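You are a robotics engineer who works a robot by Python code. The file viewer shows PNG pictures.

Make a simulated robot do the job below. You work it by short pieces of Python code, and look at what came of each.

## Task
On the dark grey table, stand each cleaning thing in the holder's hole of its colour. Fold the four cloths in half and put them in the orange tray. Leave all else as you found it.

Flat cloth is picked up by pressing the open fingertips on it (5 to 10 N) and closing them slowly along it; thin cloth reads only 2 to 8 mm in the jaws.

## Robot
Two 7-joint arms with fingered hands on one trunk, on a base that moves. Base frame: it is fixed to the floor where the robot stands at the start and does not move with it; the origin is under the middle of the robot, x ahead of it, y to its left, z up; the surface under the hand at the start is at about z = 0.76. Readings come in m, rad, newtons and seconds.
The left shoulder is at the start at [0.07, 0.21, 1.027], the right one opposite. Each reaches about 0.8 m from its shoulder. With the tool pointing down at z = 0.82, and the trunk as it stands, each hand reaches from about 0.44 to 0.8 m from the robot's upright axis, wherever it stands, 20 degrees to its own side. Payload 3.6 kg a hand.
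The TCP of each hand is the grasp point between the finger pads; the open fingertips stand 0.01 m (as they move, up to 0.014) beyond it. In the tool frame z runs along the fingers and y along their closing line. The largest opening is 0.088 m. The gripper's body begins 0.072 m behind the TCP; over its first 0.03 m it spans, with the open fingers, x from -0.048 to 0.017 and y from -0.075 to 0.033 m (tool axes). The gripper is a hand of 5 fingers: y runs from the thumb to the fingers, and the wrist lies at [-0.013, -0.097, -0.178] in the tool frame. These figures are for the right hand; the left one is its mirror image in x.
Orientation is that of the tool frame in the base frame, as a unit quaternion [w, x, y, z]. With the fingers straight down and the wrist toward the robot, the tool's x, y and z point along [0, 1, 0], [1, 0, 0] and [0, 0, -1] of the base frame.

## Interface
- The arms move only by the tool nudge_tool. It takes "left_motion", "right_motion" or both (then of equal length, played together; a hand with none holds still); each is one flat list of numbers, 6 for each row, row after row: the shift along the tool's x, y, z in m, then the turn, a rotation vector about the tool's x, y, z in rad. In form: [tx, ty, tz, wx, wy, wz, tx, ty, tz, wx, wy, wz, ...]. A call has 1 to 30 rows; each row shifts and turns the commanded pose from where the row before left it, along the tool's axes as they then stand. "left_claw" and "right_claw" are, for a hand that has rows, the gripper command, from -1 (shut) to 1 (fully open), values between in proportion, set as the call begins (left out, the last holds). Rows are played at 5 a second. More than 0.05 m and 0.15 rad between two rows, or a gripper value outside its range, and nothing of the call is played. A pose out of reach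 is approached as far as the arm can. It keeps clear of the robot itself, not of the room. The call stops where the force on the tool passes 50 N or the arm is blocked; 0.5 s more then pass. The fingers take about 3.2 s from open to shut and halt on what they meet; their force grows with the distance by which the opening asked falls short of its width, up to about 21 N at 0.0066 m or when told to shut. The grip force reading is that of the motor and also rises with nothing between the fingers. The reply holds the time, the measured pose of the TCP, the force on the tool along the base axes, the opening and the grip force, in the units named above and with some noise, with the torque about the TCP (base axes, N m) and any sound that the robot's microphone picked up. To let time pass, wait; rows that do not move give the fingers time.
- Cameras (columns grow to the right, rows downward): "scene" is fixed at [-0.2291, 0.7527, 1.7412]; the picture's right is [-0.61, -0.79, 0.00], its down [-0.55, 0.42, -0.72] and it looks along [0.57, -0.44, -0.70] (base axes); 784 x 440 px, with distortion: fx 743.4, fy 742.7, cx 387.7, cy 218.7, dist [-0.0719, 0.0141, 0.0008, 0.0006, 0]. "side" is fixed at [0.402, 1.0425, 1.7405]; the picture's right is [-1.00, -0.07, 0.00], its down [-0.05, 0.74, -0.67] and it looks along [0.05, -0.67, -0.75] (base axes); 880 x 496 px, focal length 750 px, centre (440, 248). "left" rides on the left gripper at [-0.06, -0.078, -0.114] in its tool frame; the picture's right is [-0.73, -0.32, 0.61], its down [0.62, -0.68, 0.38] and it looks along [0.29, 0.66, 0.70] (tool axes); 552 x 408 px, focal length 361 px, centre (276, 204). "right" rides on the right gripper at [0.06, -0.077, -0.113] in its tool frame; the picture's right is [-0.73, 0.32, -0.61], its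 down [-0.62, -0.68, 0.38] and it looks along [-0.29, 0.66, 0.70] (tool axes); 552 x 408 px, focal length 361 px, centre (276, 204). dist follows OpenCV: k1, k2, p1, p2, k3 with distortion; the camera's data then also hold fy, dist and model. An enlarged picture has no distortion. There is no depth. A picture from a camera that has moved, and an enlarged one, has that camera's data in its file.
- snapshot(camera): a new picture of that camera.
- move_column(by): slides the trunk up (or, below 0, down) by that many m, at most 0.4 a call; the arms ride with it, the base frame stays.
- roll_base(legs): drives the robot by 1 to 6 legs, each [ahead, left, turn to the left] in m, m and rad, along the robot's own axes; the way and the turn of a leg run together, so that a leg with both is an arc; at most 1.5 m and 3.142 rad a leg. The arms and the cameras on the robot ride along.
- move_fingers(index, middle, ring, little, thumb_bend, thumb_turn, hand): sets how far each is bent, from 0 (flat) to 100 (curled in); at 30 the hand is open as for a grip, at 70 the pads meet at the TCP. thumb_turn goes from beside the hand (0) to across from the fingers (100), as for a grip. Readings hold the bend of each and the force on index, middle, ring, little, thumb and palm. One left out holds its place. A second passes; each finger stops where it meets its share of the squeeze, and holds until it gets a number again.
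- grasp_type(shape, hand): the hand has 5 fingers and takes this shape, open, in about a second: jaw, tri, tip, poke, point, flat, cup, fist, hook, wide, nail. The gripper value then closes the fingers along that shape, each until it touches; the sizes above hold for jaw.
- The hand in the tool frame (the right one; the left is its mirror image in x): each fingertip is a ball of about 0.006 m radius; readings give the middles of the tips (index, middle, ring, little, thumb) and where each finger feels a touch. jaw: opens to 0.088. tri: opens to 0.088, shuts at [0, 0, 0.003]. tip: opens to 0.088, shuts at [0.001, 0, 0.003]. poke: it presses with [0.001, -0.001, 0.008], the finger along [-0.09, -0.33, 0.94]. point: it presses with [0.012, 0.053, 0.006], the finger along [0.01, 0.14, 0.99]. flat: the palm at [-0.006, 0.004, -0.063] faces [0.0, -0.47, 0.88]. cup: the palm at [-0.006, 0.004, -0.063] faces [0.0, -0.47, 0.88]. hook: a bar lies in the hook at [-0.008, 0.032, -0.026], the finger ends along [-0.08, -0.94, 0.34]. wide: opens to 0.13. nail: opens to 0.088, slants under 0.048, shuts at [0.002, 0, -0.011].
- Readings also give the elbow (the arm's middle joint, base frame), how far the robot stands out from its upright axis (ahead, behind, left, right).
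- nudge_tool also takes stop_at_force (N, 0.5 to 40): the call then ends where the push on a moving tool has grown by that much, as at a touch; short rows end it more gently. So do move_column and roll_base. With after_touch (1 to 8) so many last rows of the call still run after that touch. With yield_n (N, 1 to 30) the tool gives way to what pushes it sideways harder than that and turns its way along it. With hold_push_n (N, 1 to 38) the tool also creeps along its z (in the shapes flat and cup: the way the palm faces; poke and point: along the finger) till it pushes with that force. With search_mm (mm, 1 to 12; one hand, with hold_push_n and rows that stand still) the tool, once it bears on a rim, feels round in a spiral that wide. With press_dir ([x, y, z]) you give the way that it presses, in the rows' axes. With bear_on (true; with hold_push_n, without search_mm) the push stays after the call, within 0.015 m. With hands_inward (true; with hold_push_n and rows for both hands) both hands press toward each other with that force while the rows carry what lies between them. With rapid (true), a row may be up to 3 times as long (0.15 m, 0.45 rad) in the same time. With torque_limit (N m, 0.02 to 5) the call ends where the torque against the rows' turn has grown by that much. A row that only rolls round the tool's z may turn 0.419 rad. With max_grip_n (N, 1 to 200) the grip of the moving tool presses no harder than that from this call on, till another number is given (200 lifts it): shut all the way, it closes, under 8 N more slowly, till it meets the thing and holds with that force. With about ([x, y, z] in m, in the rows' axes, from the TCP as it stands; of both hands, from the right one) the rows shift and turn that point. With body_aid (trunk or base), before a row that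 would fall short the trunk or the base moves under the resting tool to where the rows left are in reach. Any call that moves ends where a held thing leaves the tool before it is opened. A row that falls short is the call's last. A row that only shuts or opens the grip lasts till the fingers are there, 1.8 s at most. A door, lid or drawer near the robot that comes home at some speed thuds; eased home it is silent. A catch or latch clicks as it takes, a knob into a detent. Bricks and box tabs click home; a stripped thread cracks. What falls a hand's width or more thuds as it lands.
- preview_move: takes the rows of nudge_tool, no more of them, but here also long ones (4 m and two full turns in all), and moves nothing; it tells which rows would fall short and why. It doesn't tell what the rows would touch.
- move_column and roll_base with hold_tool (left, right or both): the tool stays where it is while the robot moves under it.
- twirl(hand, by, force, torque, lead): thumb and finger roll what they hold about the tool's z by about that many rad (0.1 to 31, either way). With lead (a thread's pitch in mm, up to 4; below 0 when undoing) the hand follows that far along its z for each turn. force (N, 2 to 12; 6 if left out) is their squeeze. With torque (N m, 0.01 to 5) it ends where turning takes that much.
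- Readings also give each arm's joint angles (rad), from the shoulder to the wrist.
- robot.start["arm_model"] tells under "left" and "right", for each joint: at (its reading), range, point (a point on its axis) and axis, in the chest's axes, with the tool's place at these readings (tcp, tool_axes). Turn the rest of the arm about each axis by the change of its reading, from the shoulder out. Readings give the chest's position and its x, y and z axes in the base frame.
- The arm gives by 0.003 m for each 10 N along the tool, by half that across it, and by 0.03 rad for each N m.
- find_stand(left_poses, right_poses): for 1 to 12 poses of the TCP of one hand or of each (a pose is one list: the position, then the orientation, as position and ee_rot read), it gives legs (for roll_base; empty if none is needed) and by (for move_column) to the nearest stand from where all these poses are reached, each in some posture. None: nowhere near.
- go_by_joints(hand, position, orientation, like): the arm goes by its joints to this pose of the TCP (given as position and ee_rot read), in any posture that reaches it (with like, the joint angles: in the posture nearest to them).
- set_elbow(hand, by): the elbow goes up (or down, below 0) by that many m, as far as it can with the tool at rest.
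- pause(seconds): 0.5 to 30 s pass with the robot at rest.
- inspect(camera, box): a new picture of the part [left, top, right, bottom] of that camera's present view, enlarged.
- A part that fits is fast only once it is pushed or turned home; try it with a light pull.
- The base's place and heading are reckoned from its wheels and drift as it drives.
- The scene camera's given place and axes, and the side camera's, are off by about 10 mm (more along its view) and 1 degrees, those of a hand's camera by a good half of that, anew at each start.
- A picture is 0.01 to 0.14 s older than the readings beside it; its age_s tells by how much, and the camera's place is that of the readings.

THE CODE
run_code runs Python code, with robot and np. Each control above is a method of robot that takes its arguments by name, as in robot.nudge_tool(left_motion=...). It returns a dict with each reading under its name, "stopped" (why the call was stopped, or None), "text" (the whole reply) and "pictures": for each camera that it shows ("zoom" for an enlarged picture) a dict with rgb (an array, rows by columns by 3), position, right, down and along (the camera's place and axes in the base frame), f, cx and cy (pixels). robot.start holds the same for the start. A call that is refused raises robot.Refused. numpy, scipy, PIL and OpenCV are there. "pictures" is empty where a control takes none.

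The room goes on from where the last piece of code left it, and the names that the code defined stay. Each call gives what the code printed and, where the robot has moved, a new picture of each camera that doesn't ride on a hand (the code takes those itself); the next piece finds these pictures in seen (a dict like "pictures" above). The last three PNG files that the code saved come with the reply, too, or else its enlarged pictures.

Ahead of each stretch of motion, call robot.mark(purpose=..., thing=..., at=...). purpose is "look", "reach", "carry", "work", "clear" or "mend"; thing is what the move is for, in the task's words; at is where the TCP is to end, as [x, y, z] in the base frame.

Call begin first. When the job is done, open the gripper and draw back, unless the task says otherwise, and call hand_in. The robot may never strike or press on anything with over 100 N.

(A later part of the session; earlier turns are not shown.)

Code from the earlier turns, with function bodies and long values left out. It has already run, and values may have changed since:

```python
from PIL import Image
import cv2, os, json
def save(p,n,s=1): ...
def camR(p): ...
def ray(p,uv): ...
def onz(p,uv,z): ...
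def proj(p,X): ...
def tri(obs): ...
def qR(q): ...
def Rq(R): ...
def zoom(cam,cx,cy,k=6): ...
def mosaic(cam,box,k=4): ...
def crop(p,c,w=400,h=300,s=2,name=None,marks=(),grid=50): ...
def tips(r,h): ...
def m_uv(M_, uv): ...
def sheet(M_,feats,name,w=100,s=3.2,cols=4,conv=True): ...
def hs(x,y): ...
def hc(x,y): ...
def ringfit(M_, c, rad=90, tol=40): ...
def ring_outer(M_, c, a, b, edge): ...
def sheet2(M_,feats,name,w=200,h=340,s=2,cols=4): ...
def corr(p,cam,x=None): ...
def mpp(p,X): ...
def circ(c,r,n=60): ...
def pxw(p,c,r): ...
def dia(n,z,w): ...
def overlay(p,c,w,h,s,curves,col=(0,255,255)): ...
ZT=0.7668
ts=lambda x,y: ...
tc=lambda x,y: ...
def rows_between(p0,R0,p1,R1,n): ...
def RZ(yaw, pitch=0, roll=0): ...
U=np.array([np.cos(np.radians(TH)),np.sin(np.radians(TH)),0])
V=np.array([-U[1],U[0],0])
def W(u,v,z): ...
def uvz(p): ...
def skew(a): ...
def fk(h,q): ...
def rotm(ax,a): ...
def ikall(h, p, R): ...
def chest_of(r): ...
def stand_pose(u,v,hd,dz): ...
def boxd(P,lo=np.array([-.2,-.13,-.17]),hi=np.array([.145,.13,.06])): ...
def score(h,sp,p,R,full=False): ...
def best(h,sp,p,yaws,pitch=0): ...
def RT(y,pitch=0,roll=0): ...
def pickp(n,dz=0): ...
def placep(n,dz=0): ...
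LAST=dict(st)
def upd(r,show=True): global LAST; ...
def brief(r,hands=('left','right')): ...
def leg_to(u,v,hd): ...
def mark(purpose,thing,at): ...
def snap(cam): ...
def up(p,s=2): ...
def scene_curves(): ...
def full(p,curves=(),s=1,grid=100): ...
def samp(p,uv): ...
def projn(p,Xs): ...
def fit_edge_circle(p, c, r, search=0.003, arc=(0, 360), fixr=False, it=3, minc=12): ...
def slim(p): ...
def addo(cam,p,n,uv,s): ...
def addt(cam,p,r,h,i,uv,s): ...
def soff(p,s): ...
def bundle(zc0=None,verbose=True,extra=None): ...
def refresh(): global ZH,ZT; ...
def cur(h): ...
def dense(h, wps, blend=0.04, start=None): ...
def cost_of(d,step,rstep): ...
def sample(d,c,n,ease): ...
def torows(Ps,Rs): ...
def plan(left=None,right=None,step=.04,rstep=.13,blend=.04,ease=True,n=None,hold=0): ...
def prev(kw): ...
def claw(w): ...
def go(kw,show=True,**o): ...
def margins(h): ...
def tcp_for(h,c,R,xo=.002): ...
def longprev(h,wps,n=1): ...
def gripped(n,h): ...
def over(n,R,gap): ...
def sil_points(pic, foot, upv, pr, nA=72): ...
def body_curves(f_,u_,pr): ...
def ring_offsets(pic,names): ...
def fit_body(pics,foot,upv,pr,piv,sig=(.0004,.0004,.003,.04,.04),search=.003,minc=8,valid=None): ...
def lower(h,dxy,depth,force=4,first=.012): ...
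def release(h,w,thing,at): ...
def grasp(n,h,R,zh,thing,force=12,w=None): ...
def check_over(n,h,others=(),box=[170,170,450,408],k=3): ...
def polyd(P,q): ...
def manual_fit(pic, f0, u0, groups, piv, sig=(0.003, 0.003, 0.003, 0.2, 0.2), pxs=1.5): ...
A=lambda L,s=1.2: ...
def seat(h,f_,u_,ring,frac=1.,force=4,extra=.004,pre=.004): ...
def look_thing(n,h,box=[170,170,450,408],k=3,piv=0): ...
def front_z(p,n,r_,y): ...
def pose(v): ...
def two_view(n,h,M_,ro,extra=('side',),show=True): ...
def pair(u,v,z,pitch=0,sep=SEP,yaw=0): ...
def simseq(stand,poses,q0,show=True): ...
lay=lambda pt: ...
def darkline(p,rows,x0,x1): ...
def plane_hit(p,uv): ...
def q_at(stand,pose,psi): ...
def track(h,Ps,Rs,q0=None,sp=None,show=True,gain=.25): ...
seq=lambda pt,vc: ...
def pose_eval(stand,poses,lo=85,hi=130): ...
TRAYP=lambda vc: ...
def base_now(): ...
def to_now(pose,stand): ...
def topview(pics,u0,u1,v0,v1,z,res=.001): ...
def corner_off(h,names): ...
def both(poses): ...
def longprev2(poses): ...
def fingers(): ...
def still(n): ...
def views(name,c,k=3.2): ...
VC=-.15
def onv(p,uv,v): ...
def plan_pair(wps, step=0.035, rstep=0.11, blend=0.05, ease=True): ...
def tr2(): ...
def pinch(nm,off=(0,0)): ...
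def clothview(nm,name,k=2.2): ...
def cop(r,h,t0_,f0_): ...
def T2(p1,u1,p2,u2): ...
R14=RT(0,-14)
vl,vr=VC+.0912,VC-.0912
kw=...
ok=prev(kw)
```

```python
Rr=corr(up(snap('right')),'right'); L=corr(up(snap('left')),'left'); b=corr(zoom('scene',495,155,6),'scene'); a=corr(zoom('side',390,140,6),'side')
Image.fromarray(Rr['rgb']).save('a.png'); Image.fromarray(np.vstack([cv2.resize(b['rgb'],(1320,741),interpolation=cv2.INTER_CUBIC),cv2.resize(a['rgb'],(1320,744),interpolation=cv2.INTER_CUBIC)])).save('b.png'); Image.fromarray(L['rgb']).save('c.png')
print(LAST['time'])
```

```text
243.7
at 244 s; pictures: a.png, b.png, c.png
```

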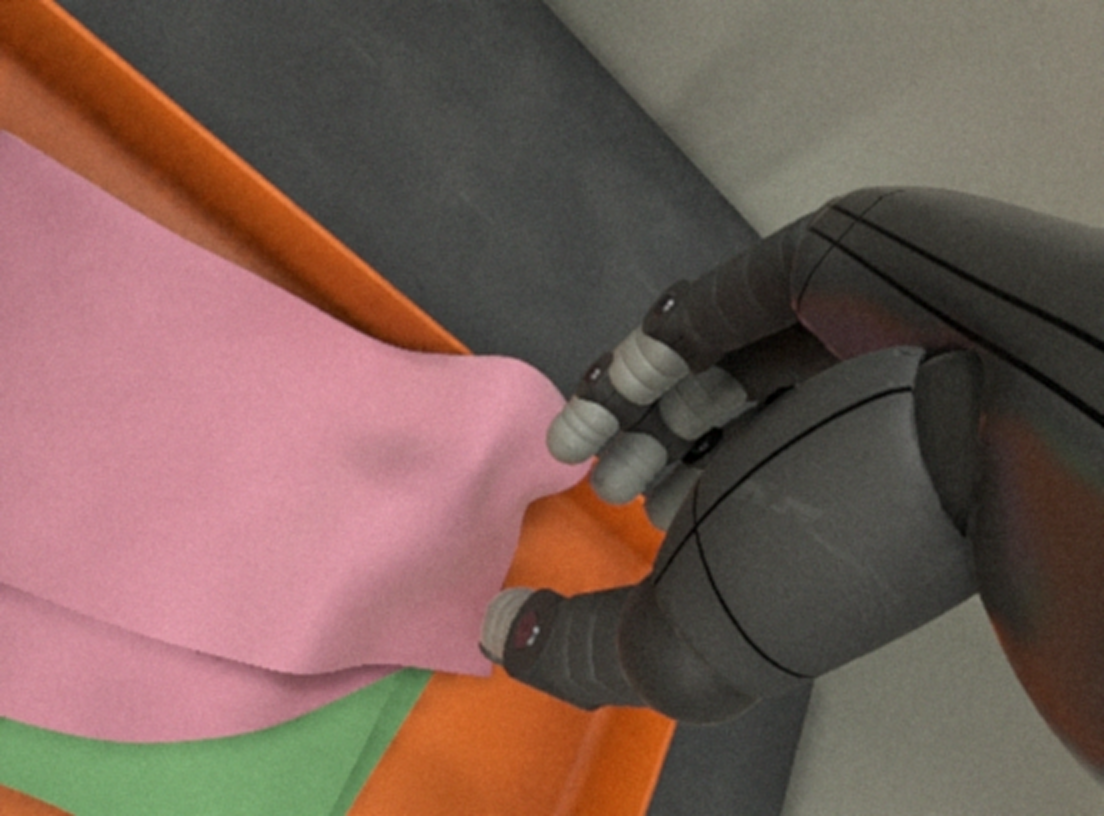

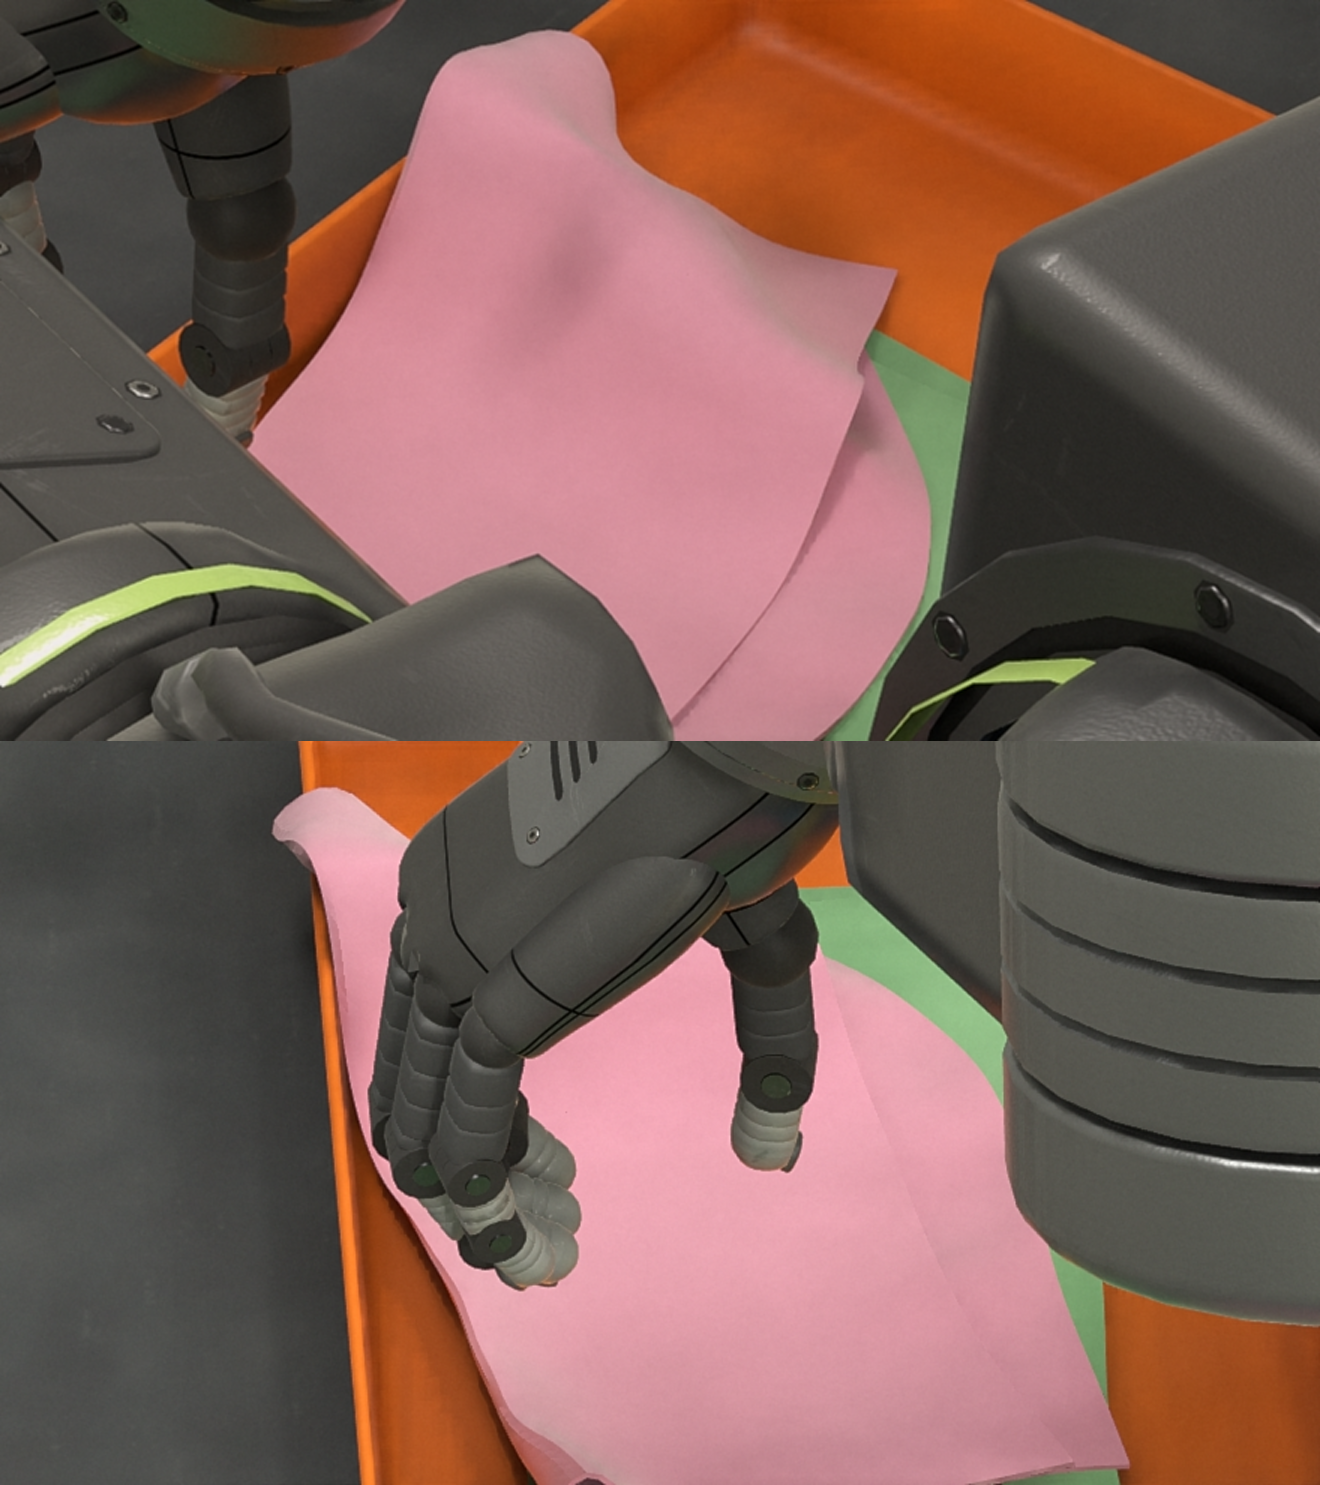

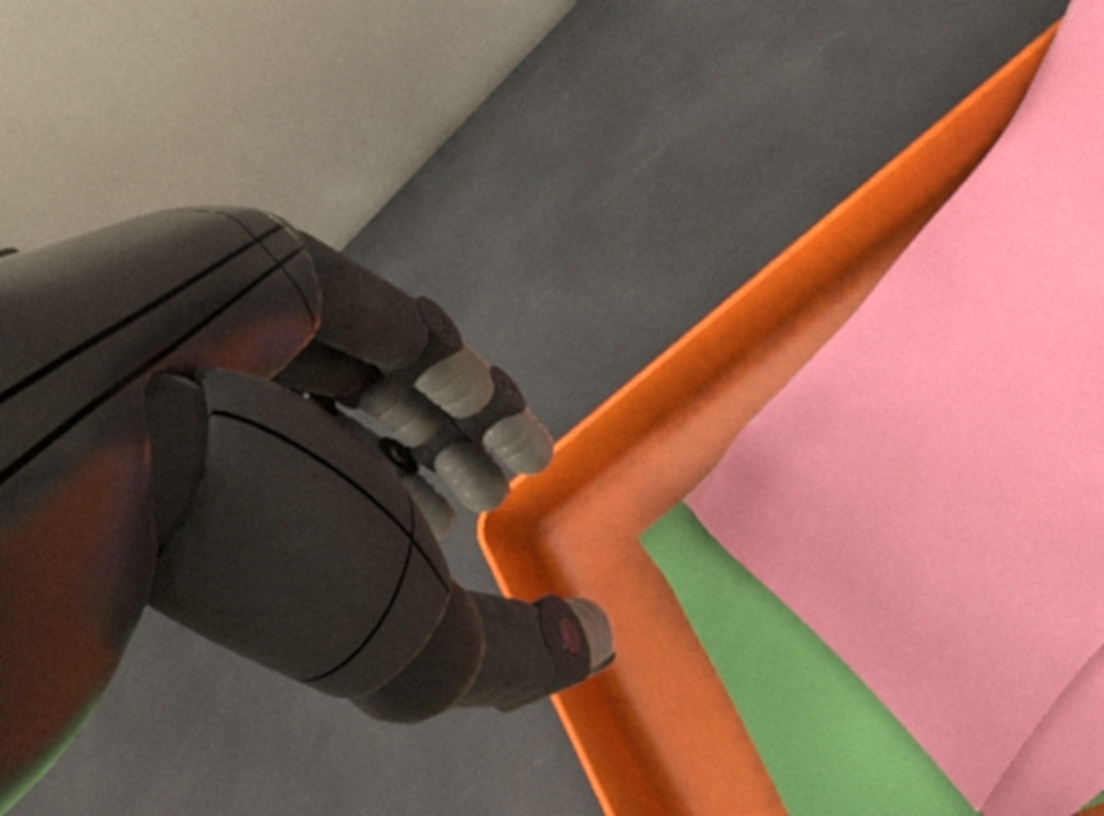

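```python
def classes(p):
    im=cv2.GaussianBlur(p['rgb'],(0,0),1.0).astype(float); R_,G_,B_=im[...,0],im[...,1],im[...,2]
    pk=(R_>G_+18)&(B_>G_-8)&(R_>120)
    og=(R_>B_+55)&(G_>B_+12)&~pk; gr=(G_>R_+15)&(G_>B_+15)
    return pk,og,gr
def projN(p,P):
    c=(P-p['position'])@camR(p); return np.stack([p['f']*c[:,0]/c[:,2]+p['cx'],p.get('fy',p['f'])*c[:,1]/c[:,2]+p['cy']],1)
a3=corr(zoom('side',400,150,5),'side')
pics=[a3,b,Rr,L]; MK=[]
for p in pics:
    pk,og,gr=classes(p); MK.append((pk,og|gr))
# table (grey) counts as free only in chosen polygons
def poly(p,pts):
    m=np.zeros(p['rgb'].shape[:2],np.uint8); cv2.fillPoly(m,[np.int32(pts)],1); return m>0
free=[MK[0][1]|(poly(a3,[(0,0),(275,0),(275,496),(0,496)])&~MK[0][0]), MK[1][1]|(poly(b,[(190,0),(784,0),(500,200),(190,200)])&~MK[1][0]), MK[2][1]|(poly(Rr,[(0,0),(700,0),(560,400),(0,400)])&~MK[2][0]), MK[3][1]|(poly(L,[(600,0),(1104,0),(1104,400),(600,400)])&~MK[3][0])]
Image.fromarray(np.vstack([cv2.resize((p['rgb']*(1-.7*f[...,None])).astype(np.uint8),(660,400)) for p,f in zip(pics,free)])).save('a.png')
us=np.arange(.44,.66,.001); vs=np.arange(-.02,-.32,-.001); zs=np.arange(.77,.85,.001)
UU,VV=np.meshgrid(us,vs,indexing='ij'); H=np.zeros(UU.shape); OCC=[]
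for z in zs:
    P=UU.reshape(-1,1)*U+VV.reshape(-1,1)*V+[0,0,z]; ok=np.ones(len(P),bool); seen_=np.zeros(len(P),int)
    for p,f,(pk,_) in zip(pics,free,MK):
        q=np.round(projN(p,P)).astype(int); h_,w_=f.shape; ins=(q[:,0]>=0)&(q[:,0]<w_)&(q[:,1]>=0)&(q[:,1]<h_); q[~ins]=0
        ok&=~(ins&f[q[:,1],q[:,0]]); seen_+=ins&pk[q[:,1],q[:,0]]
    o=(ok&(seen_>=1)).reshape(UU.shape); OCC.append(o)
OCC=np.array(OCC)
tiles=[]
for v in(-.065,-.085,-.12,-.16,-.2,-.225,-.24,-.255,-.27):
    j=np.argmin(abs(vs-v)); t=cv2.resize((OCC[::-1,:,j]*200).astype(np.uint8),None,fx=3,fy=3,interpolation=cv2.INTER_NEAREST); t=cv2.cvtColor(t,cv2.COLOR_GRAY2RGB)
    for u in np.arange(.46,.66,.02): x=int((u-.44)*3000); cv2.line(t,(x,0),(x,240),(0,120,255),1); cv2.putText(t,'%.2f'%u,(x+2,12),0,.4,(0,255,255))
    for z in np.arange(.78,.85,.01): y=int((.85-z)*3000); cv2.line(t,(0,y),(660,y),(0,120,255),1); cv2.putText(t,'%.2f'%z,(2,y),0,.4,(0,255,255))
    cv2.putText(t,'v %.3f'%v,(50,40),0,.7,(255,0,0),2); tiles.append(t)
Image.fromarray(np.vstack([np.hstack(tiles[i:i+3]) for i in(0,3,6)])).save('b.png')
```

```text
at 244 s; pictures: a.png, b.png
```

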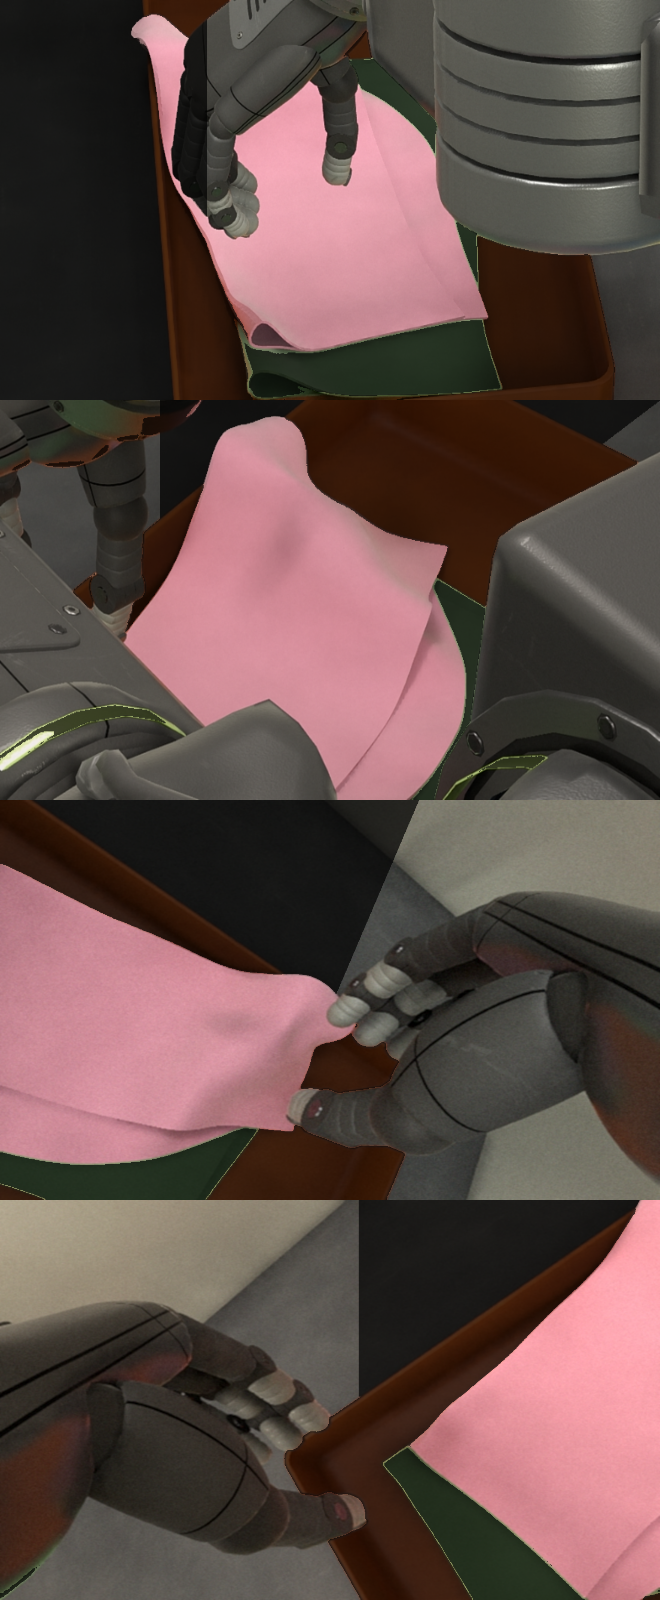

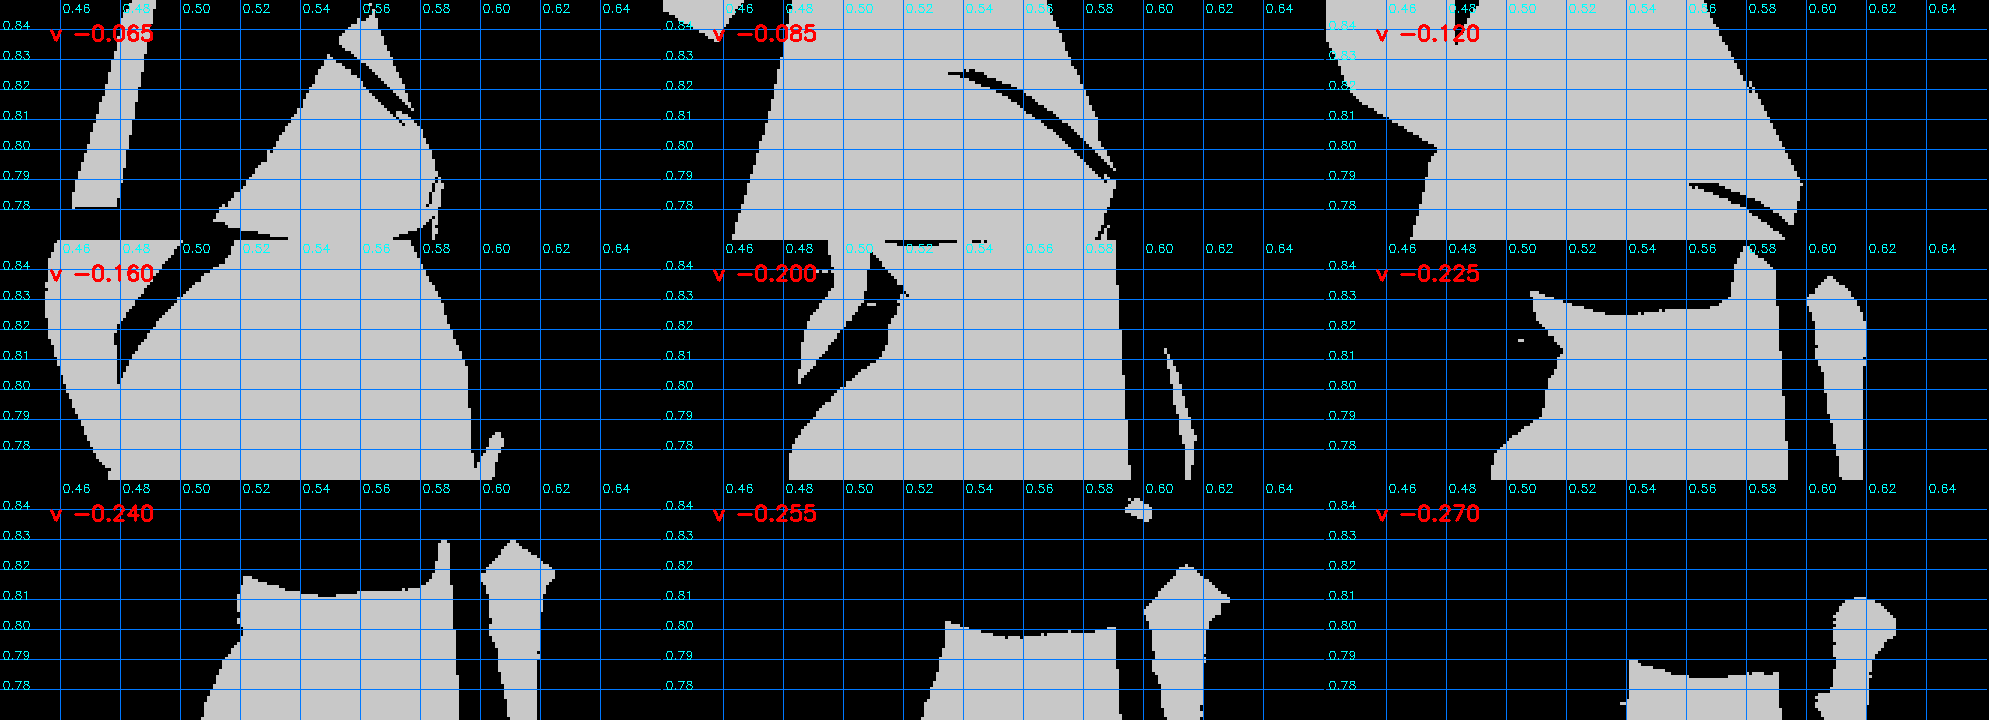

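```python
GL=(W(.577,-.082,.787),RT(4,-9)); GR=(W(.615,-.246,.814),RT(0,-2))
kw=plan(left=[(GL[0]+[0,0,.035],GL[1]),GL],right=[(GR[0]+[0,0,.03],GR[1]),GR],step=.022,blend=.02)
print(prev(kw)); tr2(); print(np.round(uvz(GL[1][:,1]),2),np.round(uvz(GL[1][:,2]),2))
print([ (j['range']) for j in robot.start['arm_model']['left']['joints']] if 'joints' in robot.start['arm_model']['left'] else robot.start['arm_model']['left'].keys())
```

```text
preview 7 rows: ['every row is in reach']
True
left q [ 1.25 -0.22 -1.89  0.83  0.96 -1.16  1.65] err 0.0000 margin 0.15 elbow min [0.42 0.18 1.09] max [0.47 0.24 1.17]
right q [ 1.37  0.72 -1.91  1.23 -1.9   0.51 -2.6 ] err 0.0000 margin 0.40 elbow min [ 0.24 -0.33  1.13] max [ 0.27 -0.3   1.19]
[ 0.99  0.07 -0.16] [-0.16 -0.01 -0.99]
dict_keys(['at', 'range', 'point', 'axis', 'slides', 'tcp', 'tool_axes'])
at 244 s; pictures: scene, side
```

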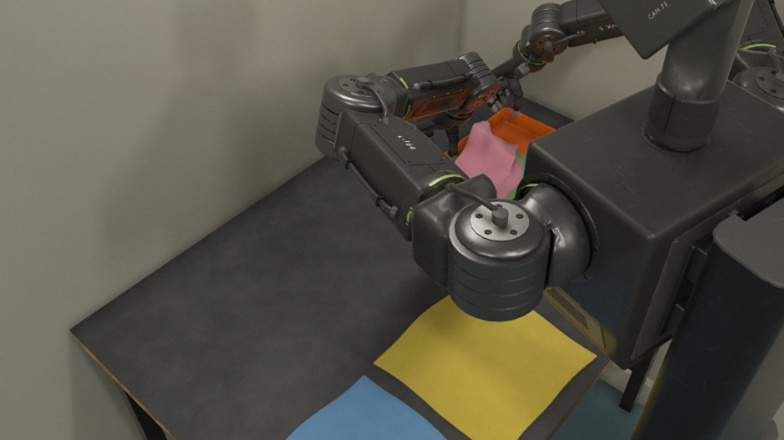

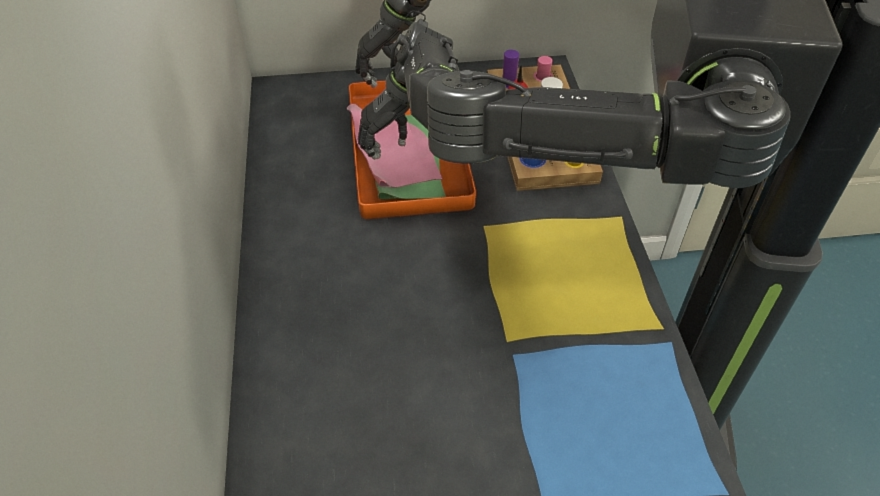

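```python
GL=(W(.578,-.082,.787),RT(4,-7))
mark('mend','pink cloth',(GL[0]+GR[0])/2)
kw=plan(left=[(GL[0]+[0,0,.035],GL[1]),GL],right=[(GR[0]+[0,0,.03],GR[1]),GR],step=.02,blend=.02)
if prev(kw):
    go(kw,right_claw=claw(.04)); fingers()
    a=corr(zoom('side',385,150,6),'side'); b=corr(zoom('scene',480,150,6),'scene')
    Image.fromarray(np.vstack([np.hstack([cv2.resize(a['rgb'],(1104,622)),cv2.resize(b['rgb'],(1104,622))]),np.hstack([up(snap('left'))['rgb'],up(snap('right'))['rgb']])])).save('b.png')
```

```text
preview 7 rows: ['every row is in reach']
t 246.1 stopped: None
  > left joints allow a turn about the tool's z of: [1.222, -0.175]
  > right joints allow a turn about the tool's z of: [1.745, 0.0]
  left uvz [ 0.5769 -0.0826  0.7886] yaw 3.7 tilt 6.6 F [-4.4, -0.5, 6.0] w 0.0267 g 0.0 q [1.17, -0.2, -1.74, 0.87, 0.76, -1.24, 1.63] elb [0.419 0.192 1.074]
  right uvz [ 0.6156 -0.2455  0.8144] yaw -0.1 tilt 1.6 F [0.5, -0.3, 0.7] w 0.0396 g 0.0 q [1.45, 0.7, -2.05, 1.24, -1.87, 0.44, -2.54] elb [ 0.276 -0.299  1.149]
  left tips [[-0.0058, 0.0212, 0.0046], [0.0091, 0.0174, 0.0033], [0.0228, 0.0206, -0.0006], [-0.0001, -0.0219, 0.003]] f [0.0, 6.8, 0.1, 0.0, 0.0, 0.0]
  right tips [[0.0048, 0.0256, 0.0031], [-0.0093, 0.0263, 0.0041], [-0.0224, 0.0257, 0.0001], [0.0, -0.0273, 0.0021]] f [0.0, 0.0, 0.1, 0.0, 0.0, 0.1]
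at 246 s; pictures: scene, side
```

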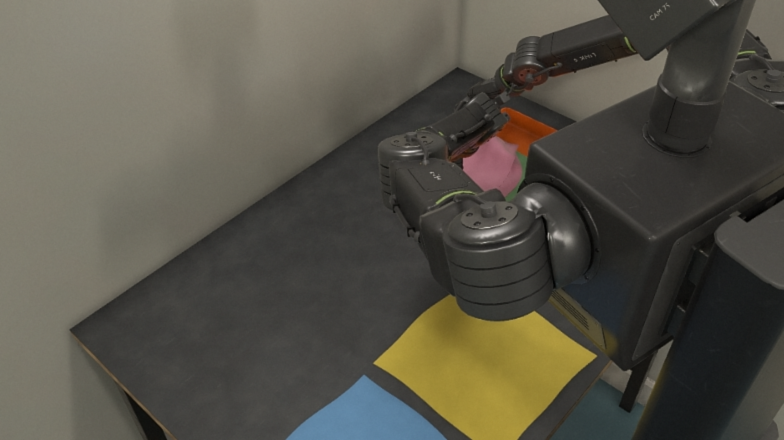

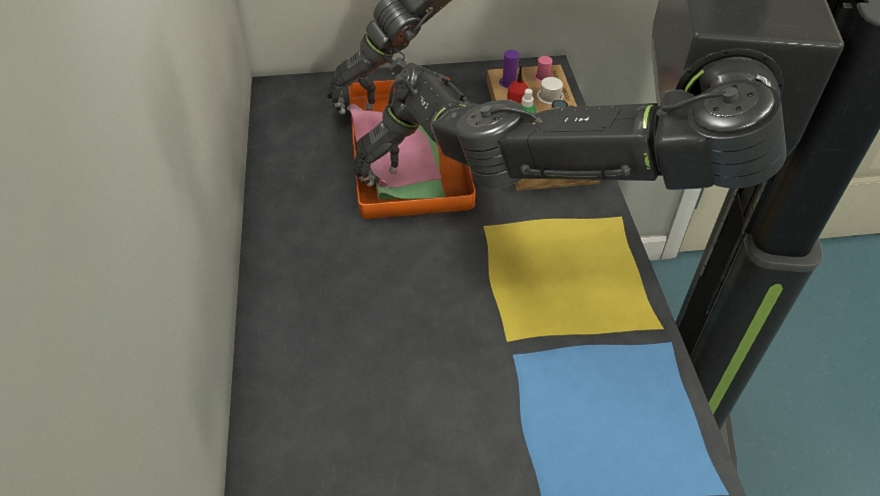

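View b.png

```text
The path b.png is not an absolute path, it should start with `/`. Maybe you meant /b.png?
```

```python
import os; print(os.getcwd())
a=corr(zoom('side',385,150,6),'side'); b=corr(zoom('scene',480,150,6),'scene')
Image.fromarray(np.hstack([cv2.resize(a['rgb'],(990,558)),cv2.resize(b['rgb'],(990,558))])).save('a.png'); Image.fromarray(np.hstack([cv2.resize(snap('left')['rgb'],(990,732),interpolation=cv2.INTER_CUBIC),cv2.resize(snap('right')['rgb'],(990,732),interpolation=cv2.INTER_CUBIC)])).save('c.png')
```

```text
/workdir/runs/start0
at 246 s; pictures: a.png, c.png
```

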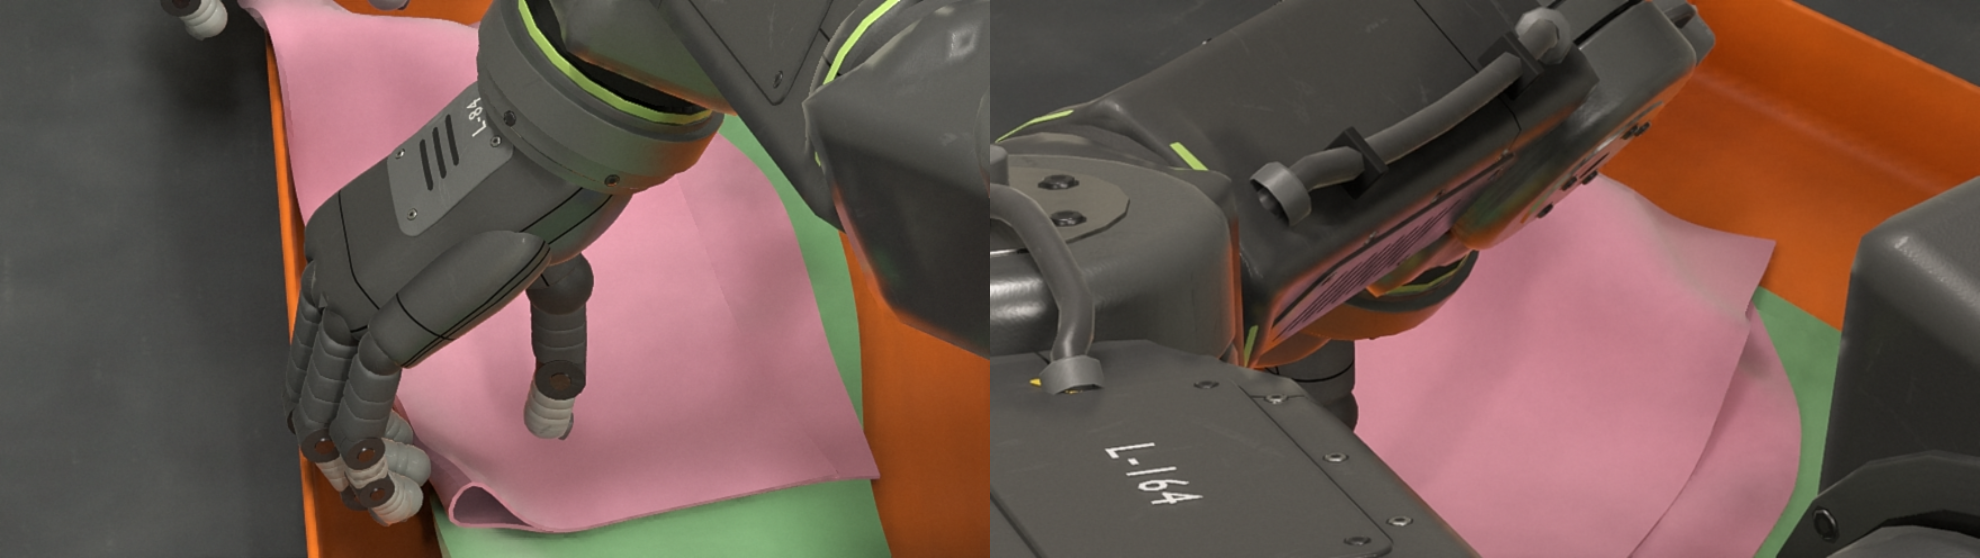

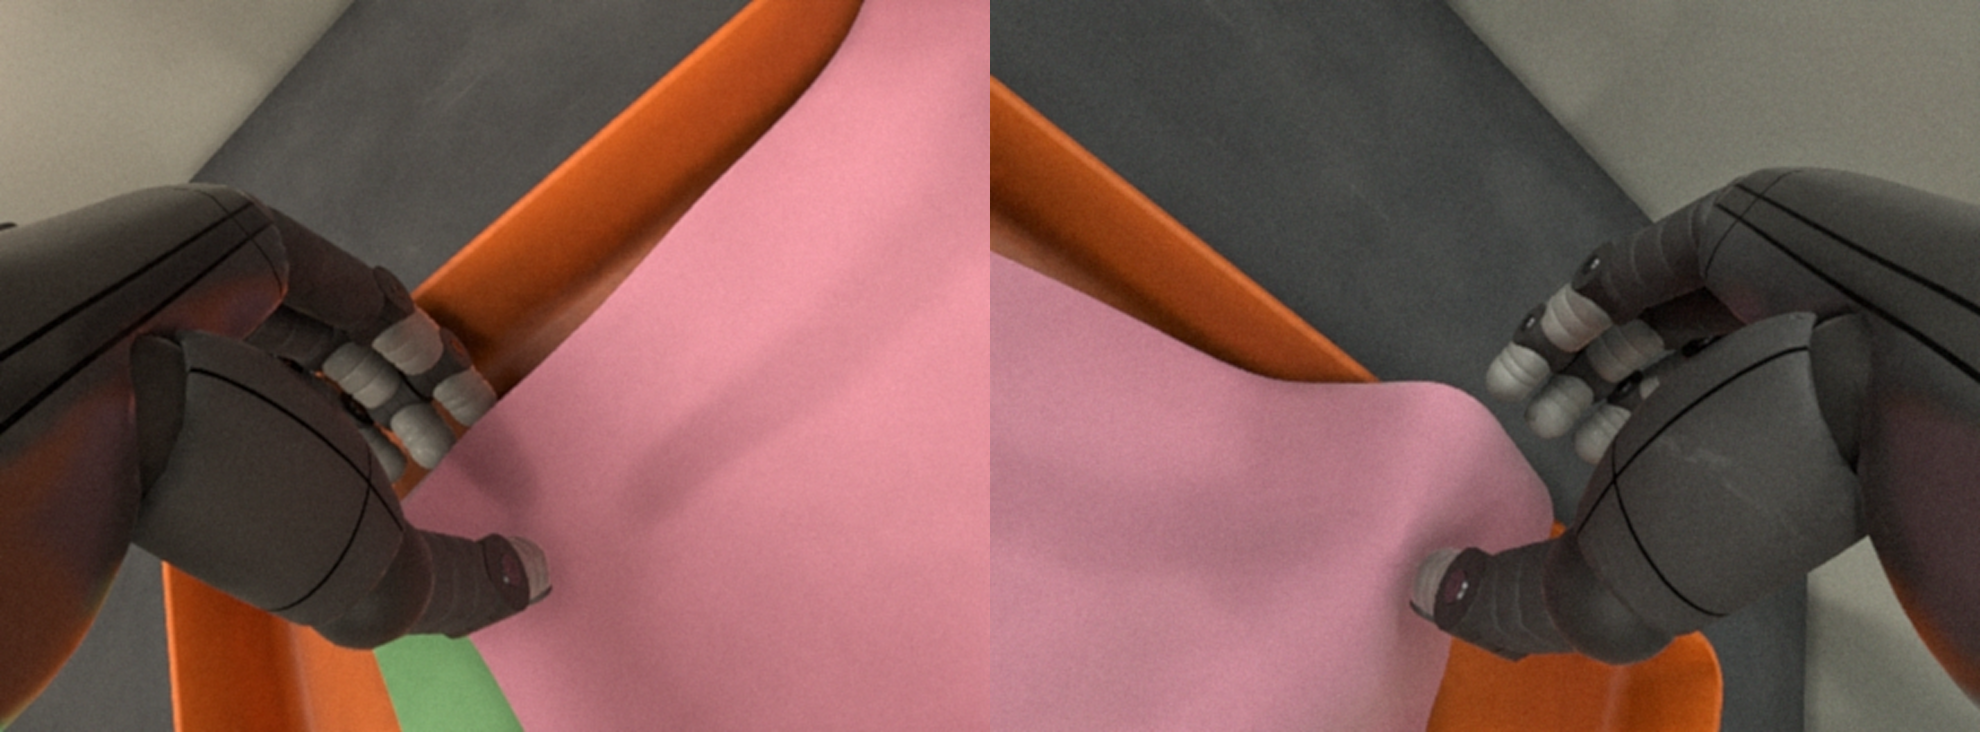

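```python
def look4(x=385,y=145,k=5):
    a=corr(zoom('side',x,y,k),'side'); b=corr(zoom('scene',490,165,4.5),'scene')
    Image.fromarray(np.vstack([np.hstack([cv2.resize(a['rgb'],(880,496)),cv2.resize(b['rgb'],(880,496))]),np.hstack([cv2.resize(snap(h)['rgb'],(880,650),interpolation=cv2.INTER_CUBIC) for h in('left','right')])])).save('a.png'); return a,b
go(still(6),left_claw=-1,right_claw=-1,max_grip_n=200); fingers(); _=look4()
```

```text
t 249.5 stopped: None
  > left joints allow a turn about the tool's z of: [1.222, -0.175]
  > right joints allow a turn about the tool's z of: [1.745, 0.0]
  left uvz [ 0.5783 -0.0819  0.7867] yaw 3.7 tilt 7.1 F [0.1, 0.4, 0.5] w 0.0 g 20.6 q [1.17, -0.2, -1.74, 0.87, 0.76, -1.24, 1.62] elb [0.42  0.192 1.073]
  right uvz [ 0.6163 -0.2457  0.8139] yaw -0.1 tilt 1.7 F [0.3, -0.1, 0.3] w 0.0 g 20.8 q [1.45, 0.7, -2.05, 1.24, -1.88, 0.44, -2.53] elb [ 0.275 -0.299  1.149]
  left tips [[-0.0048, -0.0016, 0.0025], [0.0075, 0.0032, 0.0043], [0.023, -0.0018, 0.0011], [0.0003, -0.003, 0.0033]] f [0.0, 0.0, 0.1, 0.0, 0.0, 0.0]
  right tips [[0.0073, 0.0065, 0.0051], [-0.0091, -0.0049, 0.0021], [-0.0234, -0.001, 0.0005], [-0.0002, -0.0017, 0.0016]] f [0.0, 0.0, 0.1, 0.0, 0.0, 0.0]
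at 250 s; pictures: scene, side, a.png
```

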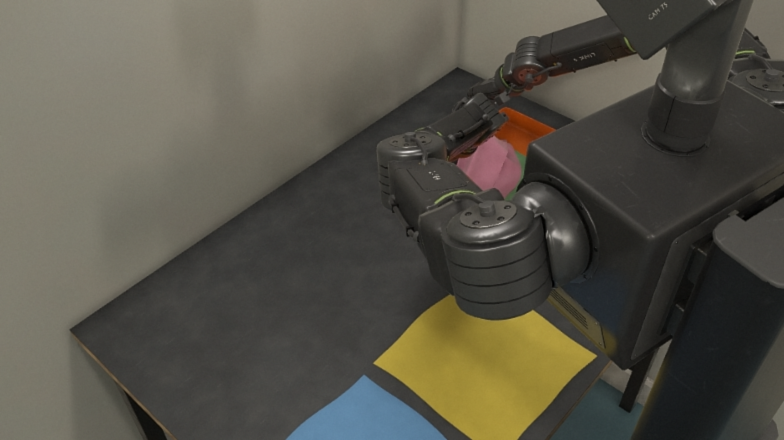

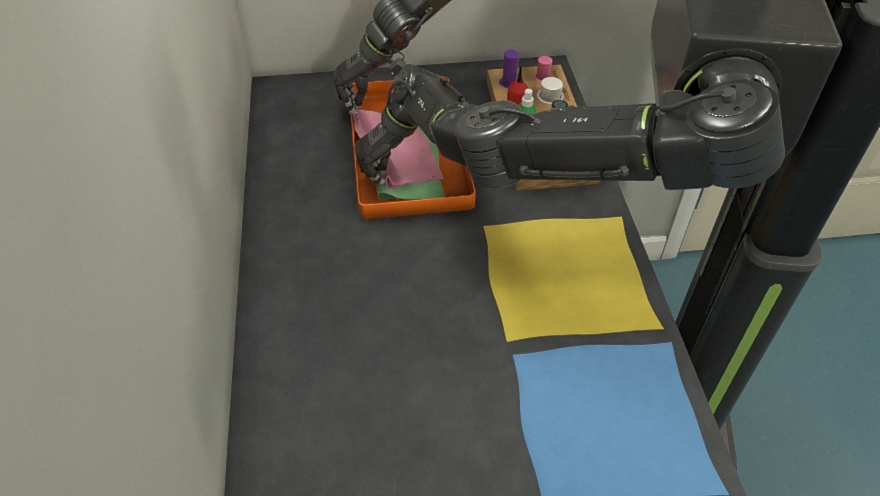

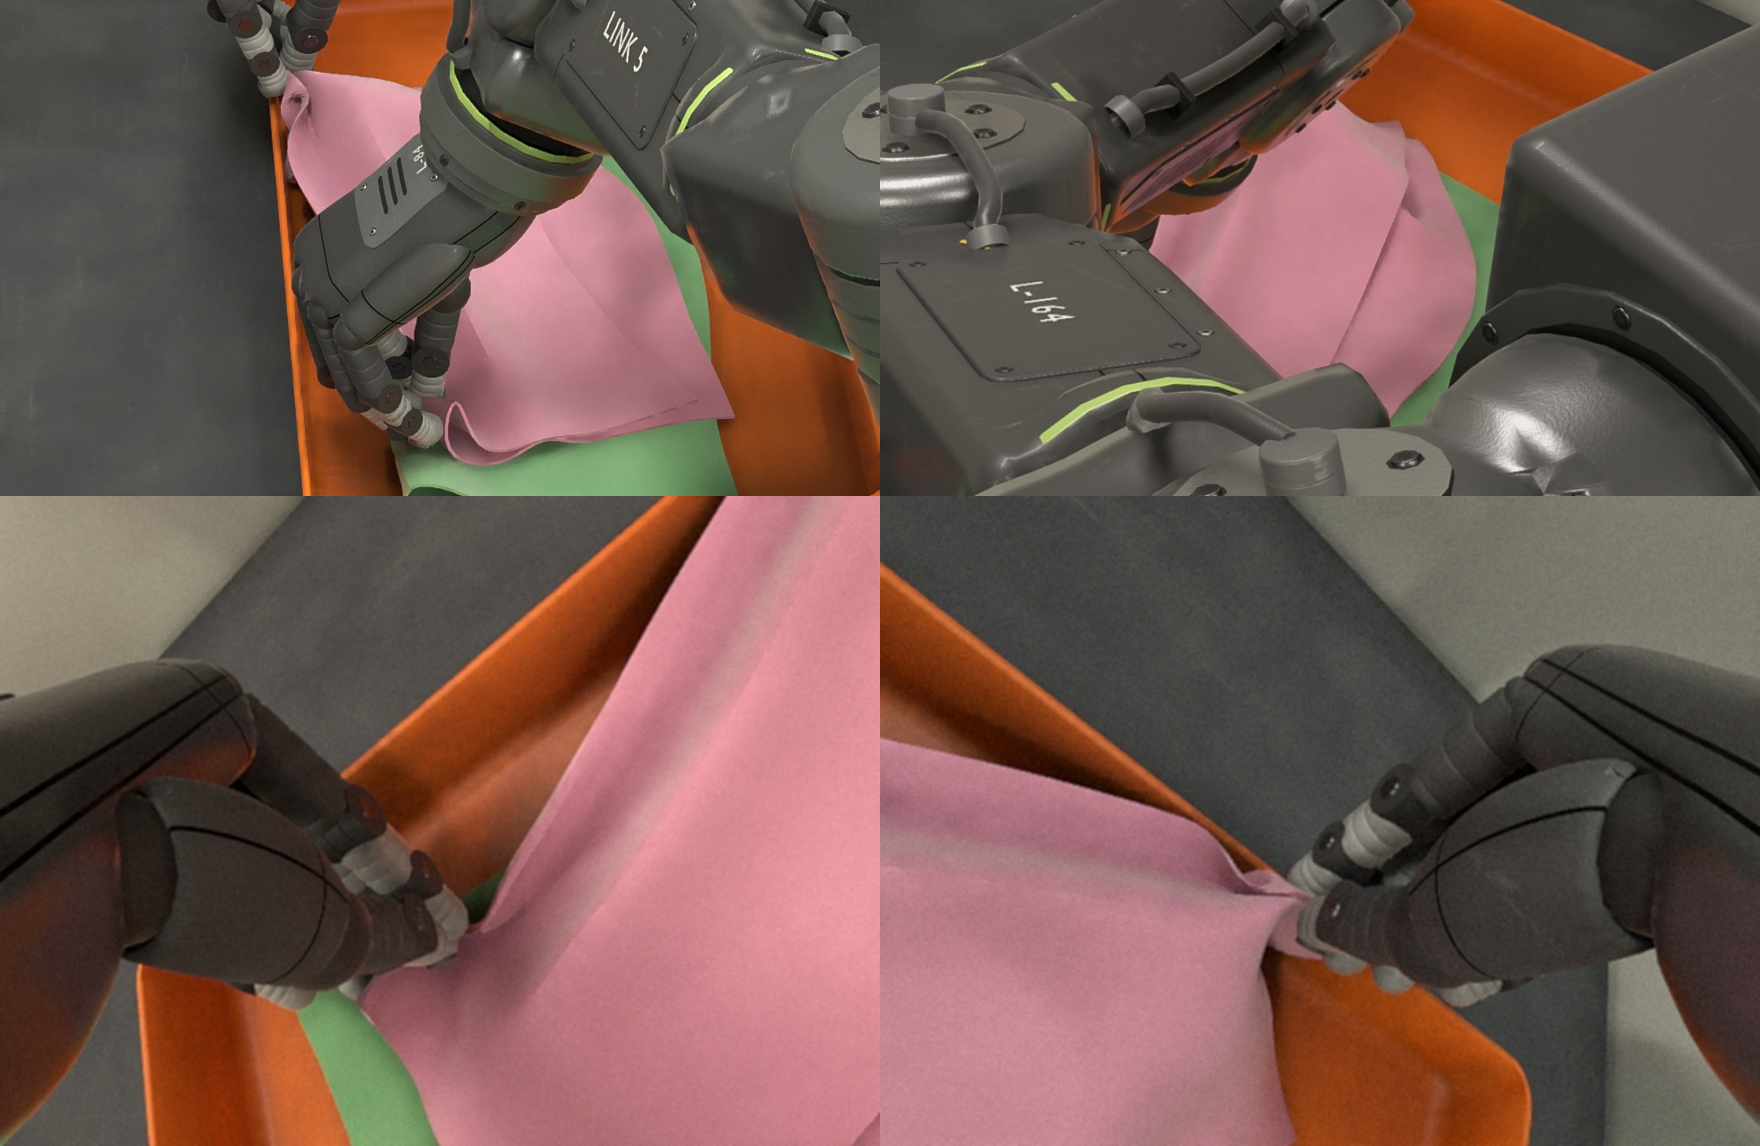

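```python
kw=plan(left=[(W(.567,-.080,.825),RT(3,-10))],right=[(W(.592,-.246,.840),RT(0,-6))],step=.014)
if prev(kw): go(kw); fingers(); _=look4(392,140,4.5)
```

```text
preview 5 rows: ['every row is in reach']
t 251.6 stopped: None
  > left joints allow a turn about the tool's z of: [1.92, -0.349]
  > right joints allow a turn about the tool's z of: [1.745, 0.0]
  left uvz [ 0.5669 -0.0798  0.8254] yaw 3.4 tilt 9.6 F [0.8, -0.3, -0.1] w 0.0 g 21.5 q [1.23, -0.13, -1.68, 1.03, 0.81, -1.35, 1.62] elb [0.437 0.208 1.09 ]
  right uvz [ 0.5913 -0.2463  0.8397] yaw -0.0 tilt 6.2 F [0.9, 0.4, -0.3] w 0.0 g 21.0 q [1.53, 0.78, -2.06, 1.37, -1.81, 0.57, -2.57] elb [ 0.261 -0.314  1.17 ]
  left tips [[-0.0048, -0.0016, 0.0025], [0.0075, 0.0032, 0.0043], [0.023, -0.0018, 0.0011], [0.0003, -0.003, 0.0033]] f [0.1, 0.1, 0.1, 0.0, 0.0, 0.0]
  right tips [[0.0073, 0.0065, 0.0051], [-0.0093, -0.004, 0.0024], [-0.0234, -0.001, 0.0005], [-0.0002, -0.0017, 0.0016]] f [0.0, 0.0, 0.1, 0.0, 0.0, 0.0]
at 253 s; pictures: scene, side, a.png
```

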